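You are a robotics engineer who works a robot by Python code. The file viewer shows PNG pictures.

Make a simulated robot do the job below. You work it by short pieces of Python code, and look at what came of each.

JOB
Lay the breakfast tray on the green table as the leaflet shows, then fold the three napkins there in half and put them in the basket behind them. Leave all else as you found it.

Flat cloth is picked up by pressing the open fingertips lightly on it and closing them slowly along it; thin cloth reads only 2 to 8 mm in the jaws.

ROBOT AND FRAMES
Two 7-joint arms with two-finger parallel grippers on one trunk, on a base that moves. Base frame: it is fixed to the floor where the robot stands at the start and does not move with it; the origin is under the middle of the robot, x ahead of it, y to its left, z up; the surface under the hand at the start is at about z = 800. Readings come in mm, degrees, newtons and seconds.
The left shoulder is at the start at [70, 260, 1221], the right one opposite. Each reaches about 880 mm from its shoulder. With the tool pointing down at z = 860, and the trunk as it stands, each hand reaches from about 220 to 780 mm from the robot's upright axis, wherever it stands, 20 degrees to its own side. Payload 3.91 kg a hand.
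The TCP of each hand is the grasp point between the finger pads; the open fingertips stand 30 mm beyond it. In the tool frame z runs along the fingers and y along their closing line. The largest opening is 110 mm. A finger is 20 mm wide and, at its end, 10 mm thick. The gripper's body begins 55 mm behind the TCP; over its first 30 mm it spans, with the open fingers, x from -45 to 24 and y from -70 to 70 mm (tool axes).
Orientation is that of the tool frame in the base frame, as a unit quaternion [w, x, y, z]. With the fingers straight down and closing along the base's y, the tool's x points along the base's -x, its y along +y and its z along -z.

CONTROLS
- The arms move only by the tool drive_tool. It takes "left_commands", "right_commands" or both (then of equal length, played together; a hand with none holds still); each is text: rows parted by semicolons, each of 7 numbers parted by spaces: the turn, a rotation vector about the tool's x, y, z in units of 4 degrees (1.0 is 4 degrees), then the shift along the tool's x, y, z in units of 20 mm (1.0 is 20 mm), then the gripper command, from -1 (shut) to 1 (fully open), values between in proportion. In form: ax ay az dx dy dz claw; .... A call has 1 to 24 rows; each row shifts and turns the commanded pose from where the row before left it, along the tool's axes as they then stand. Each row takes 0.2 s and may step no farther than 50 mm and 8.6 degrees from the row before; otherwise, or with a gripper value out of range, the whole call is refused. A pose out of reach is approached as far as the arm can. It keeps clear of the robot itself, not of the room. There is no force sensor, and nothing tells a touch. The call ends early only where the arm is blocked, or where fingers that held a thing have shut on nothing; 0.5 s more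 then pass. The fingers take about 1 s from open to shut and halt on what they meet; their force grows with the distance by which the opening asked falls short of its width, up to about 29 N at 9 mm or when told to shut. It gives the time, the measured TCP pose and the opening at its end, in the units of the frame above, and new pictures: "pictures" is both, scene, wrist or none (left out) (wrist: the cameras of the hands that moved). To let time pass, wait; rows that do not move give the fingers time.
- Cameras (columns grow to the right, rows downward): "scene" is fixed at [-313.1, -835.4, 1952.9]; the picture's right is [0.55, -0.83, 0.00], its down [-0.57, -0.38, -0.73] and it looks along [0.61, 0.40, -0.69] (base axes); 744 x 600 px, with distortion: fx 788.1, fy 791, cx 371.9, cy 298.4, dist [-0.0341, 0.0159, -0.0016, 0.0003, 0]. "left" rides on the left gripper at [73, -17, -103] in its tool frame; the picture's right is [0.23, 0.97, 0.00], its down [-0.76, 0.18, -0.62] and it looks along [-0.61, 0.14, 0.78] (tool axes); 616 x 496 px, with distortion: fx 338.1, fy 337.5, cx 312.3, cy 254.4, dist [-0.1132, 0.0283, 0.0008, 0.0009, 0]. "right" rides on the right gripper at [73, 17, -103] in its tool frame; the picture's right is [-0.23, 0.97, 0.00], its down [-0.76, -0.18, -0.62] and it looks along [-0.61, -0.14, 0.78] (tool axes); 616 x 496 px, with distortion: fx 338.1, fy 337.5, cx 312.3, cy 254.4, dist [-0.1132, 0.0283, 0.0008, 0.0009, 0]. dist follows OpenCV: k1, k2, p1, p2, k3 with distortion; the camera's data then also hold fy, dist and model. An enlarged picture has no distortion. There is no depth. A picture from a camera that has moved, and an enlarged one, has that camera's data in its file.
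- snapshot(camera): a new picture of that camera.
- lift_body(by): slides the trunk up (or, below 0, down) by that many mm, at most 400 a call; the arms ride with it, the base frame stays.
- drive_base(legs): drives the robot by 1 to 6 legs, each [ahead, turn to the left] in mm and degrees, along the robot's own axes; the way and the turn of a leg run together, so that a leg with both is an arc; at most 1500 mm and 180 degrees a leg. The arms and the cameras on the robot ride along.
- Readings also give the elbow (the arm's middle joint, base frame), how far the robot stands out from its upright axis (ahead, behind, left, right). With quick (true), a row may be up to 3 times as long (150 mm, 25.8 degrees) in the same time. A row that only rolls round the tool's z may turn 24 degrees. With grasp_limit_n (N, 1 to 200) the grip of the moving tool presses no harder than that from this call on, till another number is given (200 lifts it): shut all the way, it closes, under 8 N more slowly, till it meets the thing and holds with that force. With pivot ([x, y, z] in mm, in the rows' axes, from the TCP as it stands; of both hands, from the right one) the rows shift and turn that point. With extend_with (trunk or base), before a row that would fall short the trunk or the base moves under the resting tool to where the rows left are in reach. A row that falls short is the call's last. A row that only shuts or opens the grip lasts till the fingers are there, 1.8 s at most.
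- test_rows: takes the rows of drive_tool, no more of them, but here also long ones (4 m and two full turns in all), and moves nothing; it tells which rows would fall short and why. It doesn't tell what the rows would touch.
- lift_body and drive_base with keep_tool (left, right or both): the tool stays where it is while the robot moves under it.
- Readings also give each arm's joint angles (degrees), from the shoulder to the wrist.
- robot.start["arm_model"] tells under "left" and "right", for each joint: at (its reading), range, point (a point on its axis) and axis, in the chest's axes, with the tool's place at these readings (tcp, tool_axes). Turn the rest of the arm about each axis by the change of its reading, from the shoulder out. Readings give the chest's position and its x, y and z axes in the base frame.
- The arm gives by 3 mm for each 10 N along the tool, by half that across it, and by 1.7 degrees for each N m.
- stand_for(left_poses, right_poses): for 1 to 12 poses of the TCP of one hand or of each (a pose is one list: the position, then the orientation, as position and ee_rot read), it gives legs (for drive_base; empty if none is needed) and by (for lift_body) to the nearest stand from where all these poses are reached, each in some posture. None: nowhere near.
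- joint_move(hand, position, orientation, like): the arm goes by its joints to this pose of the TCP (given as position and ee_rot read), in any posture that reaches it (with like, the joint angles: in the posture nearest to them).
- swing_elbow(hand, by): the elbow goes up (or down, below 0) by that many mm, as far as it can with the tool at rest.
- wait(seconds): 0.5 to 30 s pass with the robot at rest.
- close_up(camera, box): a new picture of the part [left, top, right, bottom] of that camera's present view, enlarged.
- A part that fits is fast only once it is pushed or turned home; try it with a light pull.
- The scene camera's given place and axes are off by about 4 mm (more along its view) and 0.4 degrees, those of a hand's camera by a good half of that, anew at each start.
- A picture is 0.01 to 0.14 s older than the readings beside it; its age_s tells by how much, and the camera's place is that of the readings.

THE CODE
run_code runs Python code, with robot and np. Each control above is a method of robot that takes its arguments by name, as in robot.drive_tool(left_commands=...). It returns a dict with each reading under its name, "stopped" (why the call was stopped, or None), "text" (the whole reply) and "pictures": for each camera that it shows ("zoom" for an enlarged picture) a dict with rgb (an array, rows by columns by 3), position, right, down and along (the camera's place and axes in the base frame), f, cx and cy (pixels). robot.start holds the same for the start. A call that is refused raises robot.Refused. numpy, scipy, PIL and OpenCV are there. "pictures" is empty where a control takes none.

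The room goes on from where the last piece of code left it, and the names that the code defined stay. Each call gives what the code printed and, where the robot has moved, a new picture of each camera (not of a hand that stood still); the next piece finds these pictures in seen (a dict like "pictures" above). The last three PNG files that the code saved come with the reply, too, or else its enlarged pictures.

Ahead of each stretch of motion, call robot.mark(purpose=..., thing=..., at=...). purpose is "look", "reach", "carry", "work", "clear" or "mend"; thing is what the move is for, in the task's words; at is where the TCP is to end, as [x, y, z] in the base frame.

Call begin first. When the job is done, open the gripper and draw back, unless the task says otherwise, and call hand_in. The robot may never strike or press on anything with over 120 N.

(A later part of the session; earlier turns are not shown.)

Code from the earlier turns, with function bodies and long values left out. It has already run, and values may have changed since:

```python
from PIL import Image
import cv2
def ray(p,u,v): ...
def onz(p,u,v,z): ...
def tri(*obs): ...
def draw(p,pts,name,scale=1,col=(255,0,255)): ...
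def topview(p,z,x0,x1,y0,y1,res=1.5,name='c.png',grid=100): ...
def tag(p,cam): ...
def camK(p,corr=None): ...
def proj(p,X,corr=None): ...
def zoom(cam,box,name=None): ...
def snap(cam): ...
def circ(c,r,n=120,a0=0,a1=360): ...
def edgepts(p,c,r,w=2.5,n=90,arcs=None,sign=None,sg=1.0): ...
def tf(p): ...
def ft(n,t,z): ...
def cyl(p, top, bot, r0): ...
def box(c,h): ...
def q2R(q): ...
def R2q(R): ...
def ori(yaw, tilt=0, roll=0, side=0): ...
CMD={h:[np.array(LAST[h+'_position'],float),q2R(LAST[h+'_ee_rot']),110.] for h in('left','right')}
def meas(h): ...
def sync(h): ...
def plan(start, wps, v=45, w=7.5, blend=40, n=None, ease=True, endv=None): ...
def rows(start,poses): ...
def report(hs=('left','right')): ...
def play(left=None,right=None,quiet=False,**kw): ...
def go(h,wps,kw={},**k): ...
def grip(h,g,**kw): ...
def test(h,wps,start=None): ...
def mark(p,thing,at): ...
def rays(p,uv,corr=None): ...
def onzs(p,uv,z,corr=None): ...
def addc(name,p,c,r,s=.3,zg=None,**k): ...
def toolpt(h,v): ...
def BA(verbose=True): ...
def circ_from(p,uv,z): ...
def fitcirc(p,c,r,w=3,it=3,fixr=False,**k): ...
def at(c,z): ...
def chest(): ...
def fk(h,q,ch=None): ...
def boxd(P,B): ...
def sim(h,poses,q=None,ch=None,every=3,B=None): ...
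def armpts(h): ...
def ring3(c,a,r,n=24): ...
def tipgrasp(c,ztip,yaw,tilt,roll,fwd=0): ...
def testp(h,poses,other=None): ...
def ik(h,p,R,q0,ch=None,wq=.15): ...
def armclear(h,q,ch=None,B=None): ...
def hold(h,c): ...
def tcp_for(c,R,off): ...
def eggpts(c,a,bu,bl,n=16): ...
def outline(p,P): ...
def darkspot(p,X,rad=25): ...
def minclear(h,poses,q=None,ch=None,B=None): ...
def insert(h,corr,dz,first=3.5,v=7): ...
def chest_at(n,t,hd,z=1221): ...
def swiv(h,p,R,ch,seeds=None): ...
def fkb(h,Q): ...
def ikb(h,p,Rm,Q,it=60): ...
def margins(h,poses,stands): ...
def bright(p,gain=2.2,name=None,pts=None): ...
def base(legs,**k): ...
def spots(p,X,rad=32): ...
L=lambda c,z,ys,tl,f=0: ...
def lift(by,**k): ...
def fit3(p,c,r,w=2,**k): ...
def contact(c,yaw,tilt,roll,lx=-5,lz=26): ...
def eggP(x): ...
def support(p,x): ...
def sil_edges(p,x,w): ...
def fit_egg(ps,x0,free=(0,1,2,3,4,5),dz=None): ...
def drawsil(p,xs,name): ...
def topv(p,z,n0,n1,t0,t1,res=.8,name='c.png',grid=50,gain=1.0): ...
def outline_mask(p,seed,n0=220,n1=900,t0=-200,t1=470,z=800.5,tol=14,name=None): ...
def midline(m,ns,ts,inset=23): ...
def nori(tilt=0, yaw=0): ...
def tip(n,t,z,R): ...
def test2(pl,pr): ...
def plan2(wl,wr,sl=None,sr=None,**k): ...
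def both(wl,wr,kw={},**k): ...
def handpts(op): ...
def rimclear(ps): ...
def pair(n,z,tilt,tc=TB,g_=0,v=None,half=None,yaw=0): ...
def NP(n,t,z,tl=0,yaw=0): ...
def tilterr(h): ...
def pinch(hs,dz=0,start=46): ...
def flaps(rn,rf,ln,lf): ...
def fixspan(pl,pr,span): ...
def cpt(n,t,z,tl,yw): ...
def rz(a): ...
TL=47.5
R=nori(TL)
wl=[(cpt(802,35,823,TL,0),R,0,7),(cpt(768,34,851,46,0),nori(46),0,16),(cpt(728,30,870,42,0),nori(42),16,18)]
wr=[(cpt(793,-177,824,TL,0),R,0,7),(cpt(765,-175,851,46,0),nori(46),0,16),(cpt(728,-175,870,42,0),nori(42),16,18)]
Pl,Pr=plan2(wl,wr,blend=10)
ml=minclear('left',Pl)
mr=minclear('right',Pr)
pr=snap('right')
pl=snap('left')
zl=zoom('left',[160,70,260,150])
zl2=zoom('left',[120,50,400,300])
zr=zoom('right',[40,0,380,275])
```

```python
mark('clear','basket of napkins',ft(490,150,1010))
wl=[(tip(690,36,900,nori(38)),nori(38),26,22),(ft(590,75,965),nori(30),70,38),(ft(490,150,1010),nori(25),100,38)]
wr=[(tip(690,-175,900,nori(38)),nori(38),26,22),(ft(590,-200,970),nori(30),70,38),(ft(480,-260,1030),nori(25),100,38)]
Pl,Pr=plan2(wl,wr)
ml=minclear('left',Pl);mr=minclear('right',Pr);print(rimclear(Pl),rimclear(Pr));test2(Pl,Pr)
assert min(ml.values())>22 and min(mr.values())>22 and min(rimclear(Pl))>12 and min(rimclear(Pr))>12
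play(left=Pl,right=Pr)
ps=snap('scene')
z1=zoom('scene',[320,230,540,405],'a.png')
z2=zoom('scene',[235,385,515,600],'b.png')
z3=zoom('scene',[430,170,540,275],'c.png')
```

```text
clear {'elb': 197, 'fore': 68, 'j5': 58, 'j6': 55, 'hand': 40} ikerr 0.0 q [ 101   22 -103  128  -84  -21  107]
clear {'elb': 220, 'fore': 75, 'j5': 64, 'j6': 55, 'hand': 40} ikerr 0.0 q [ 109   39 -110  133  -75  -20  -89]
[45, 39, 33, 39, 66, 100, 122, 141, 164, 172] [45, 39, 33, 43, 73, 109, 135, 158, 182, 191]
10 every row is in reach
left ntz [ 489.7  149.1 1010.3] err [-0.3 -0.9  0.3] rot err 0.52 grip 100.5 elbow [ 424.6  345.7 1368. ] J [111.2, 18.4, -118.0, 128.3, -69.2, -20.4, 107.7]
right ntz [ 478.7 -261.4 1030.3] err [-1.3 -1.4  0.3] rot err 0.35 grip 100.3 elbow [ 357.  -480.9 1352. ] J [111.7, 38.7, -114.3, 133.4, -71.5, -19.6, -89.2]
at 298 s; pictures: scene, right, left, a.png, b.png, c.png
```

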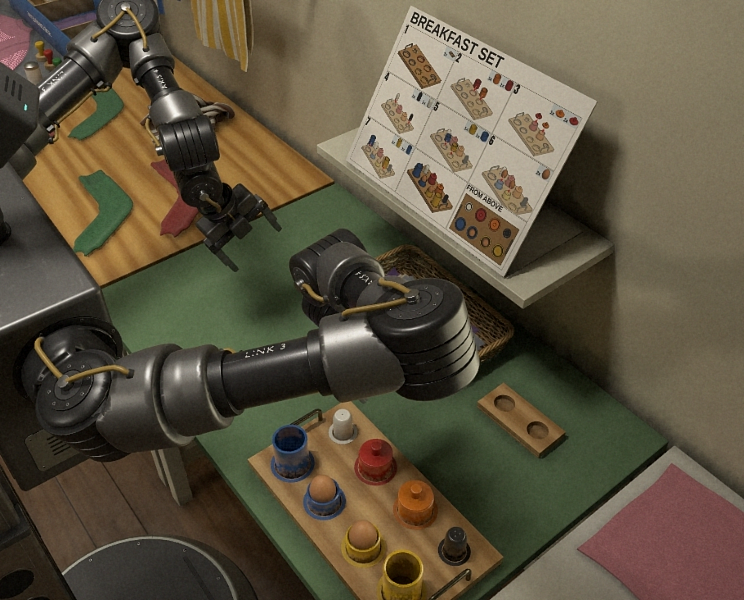

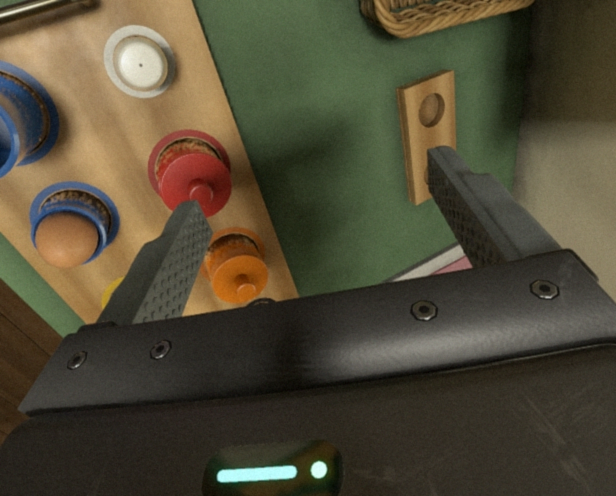

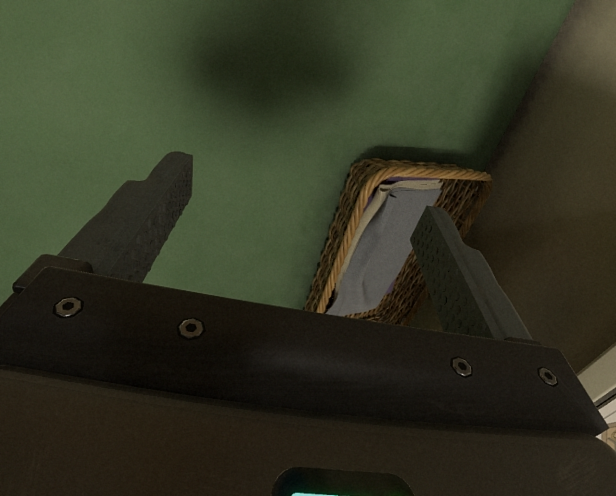

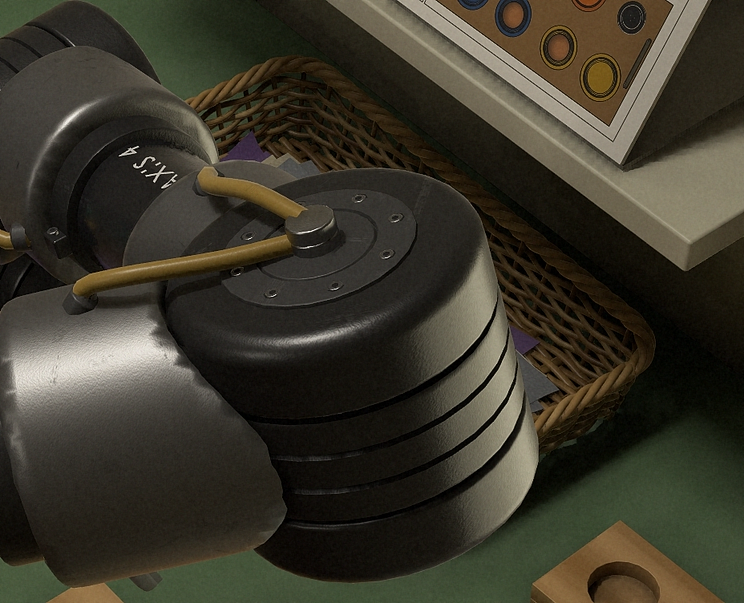

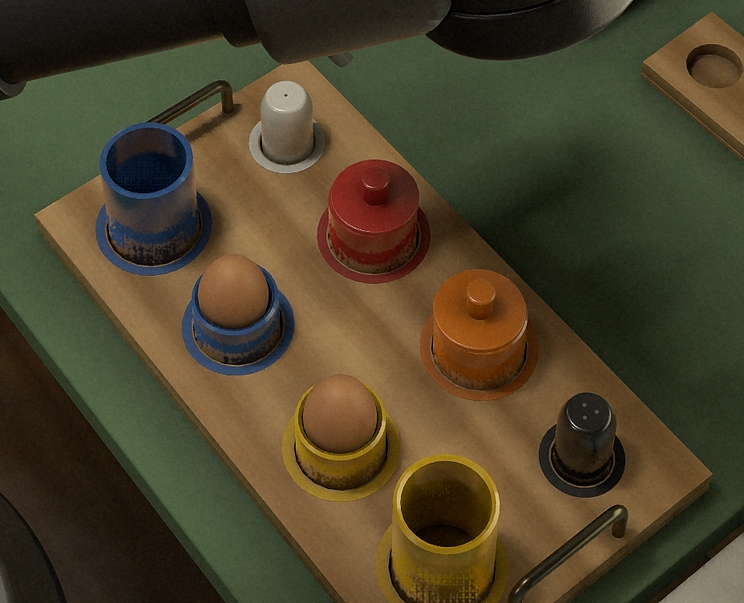

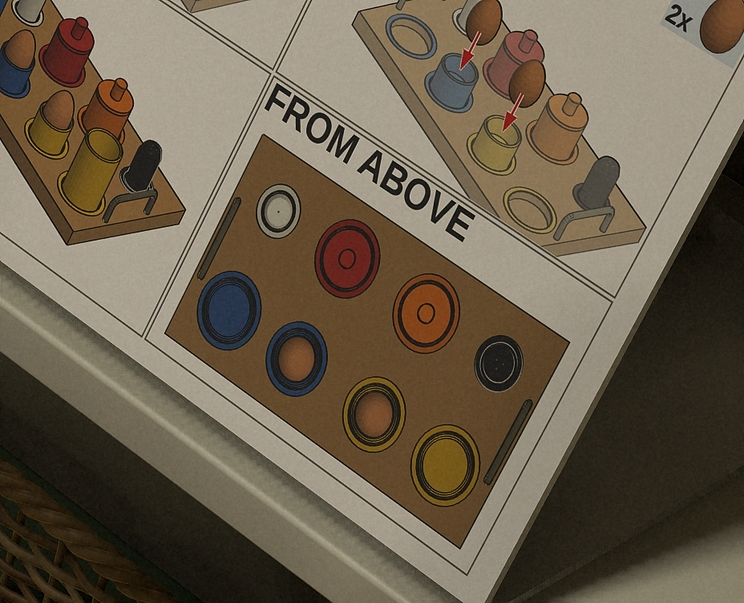

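```python
zl=zoom('left',[290,145,510,325]);Image.fromarray(bright(zl,1.6)['rgb']).save('a.png')
s0=robot.start['pictures']['scene']['rgb']
Image.fromarray(np.hstack([s0,ps['rgb']])).save('b.png')
Image.fromarray(cv2.resize(cv2.addWeighted(s0,.5,ps['rgb'],.5,0),None,fx=1.5,fy=1.5,interpolation=cv2.INTER_CUBIC)).save('c.png')
```

```text
at 298 s; pictures: a.png, b.png, c.png
```

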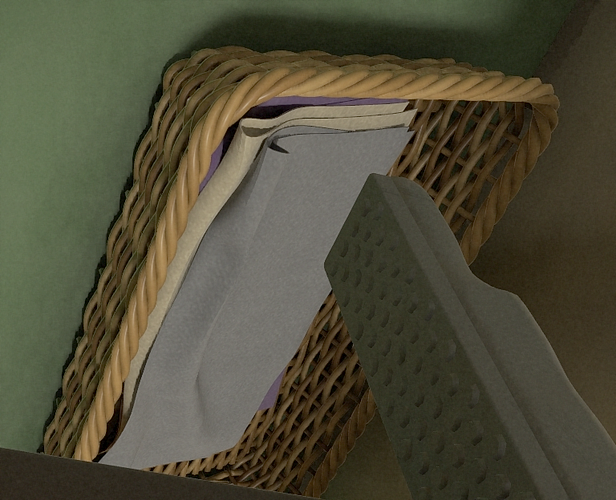

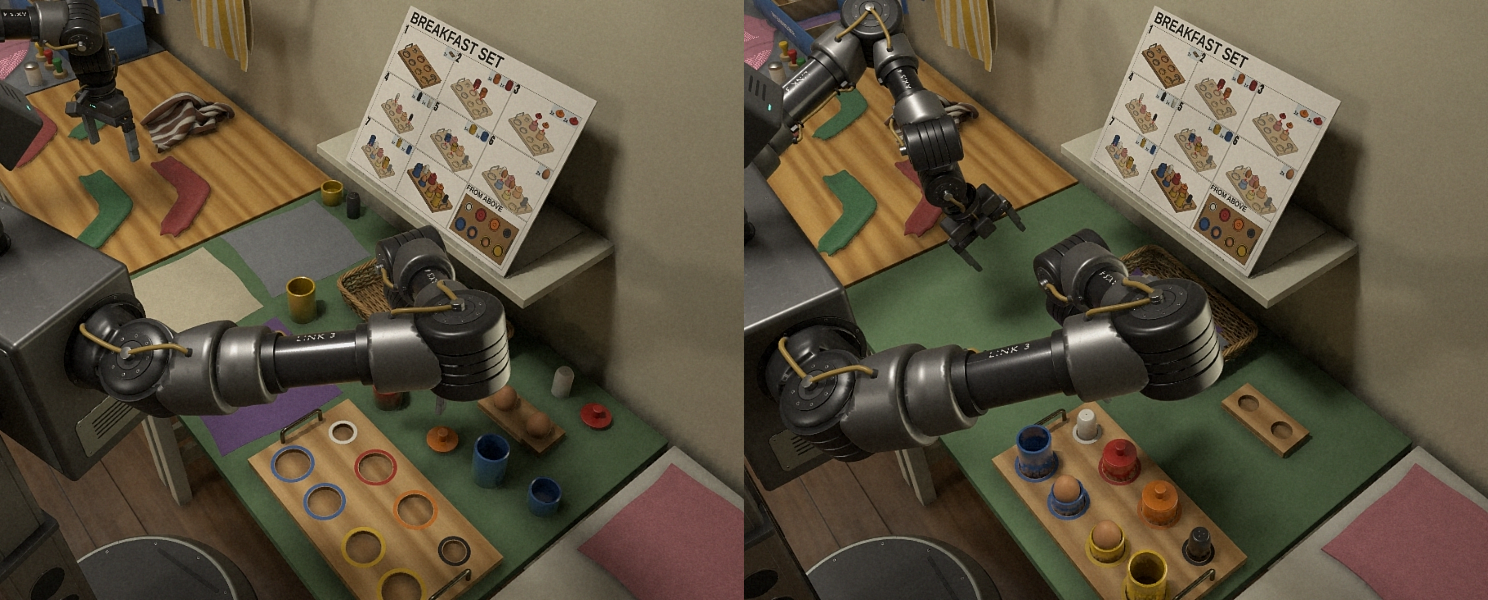

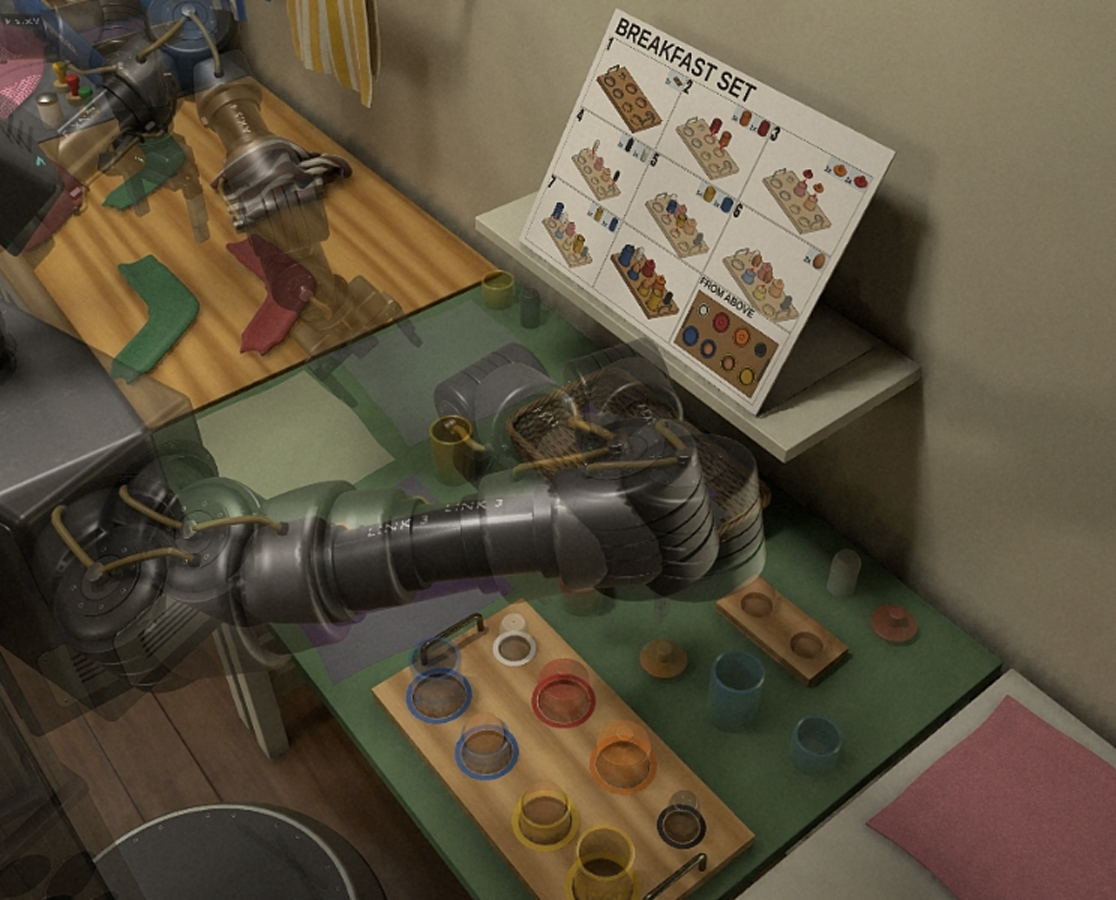

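Request:
hand_in()

```text
Handed in.
```

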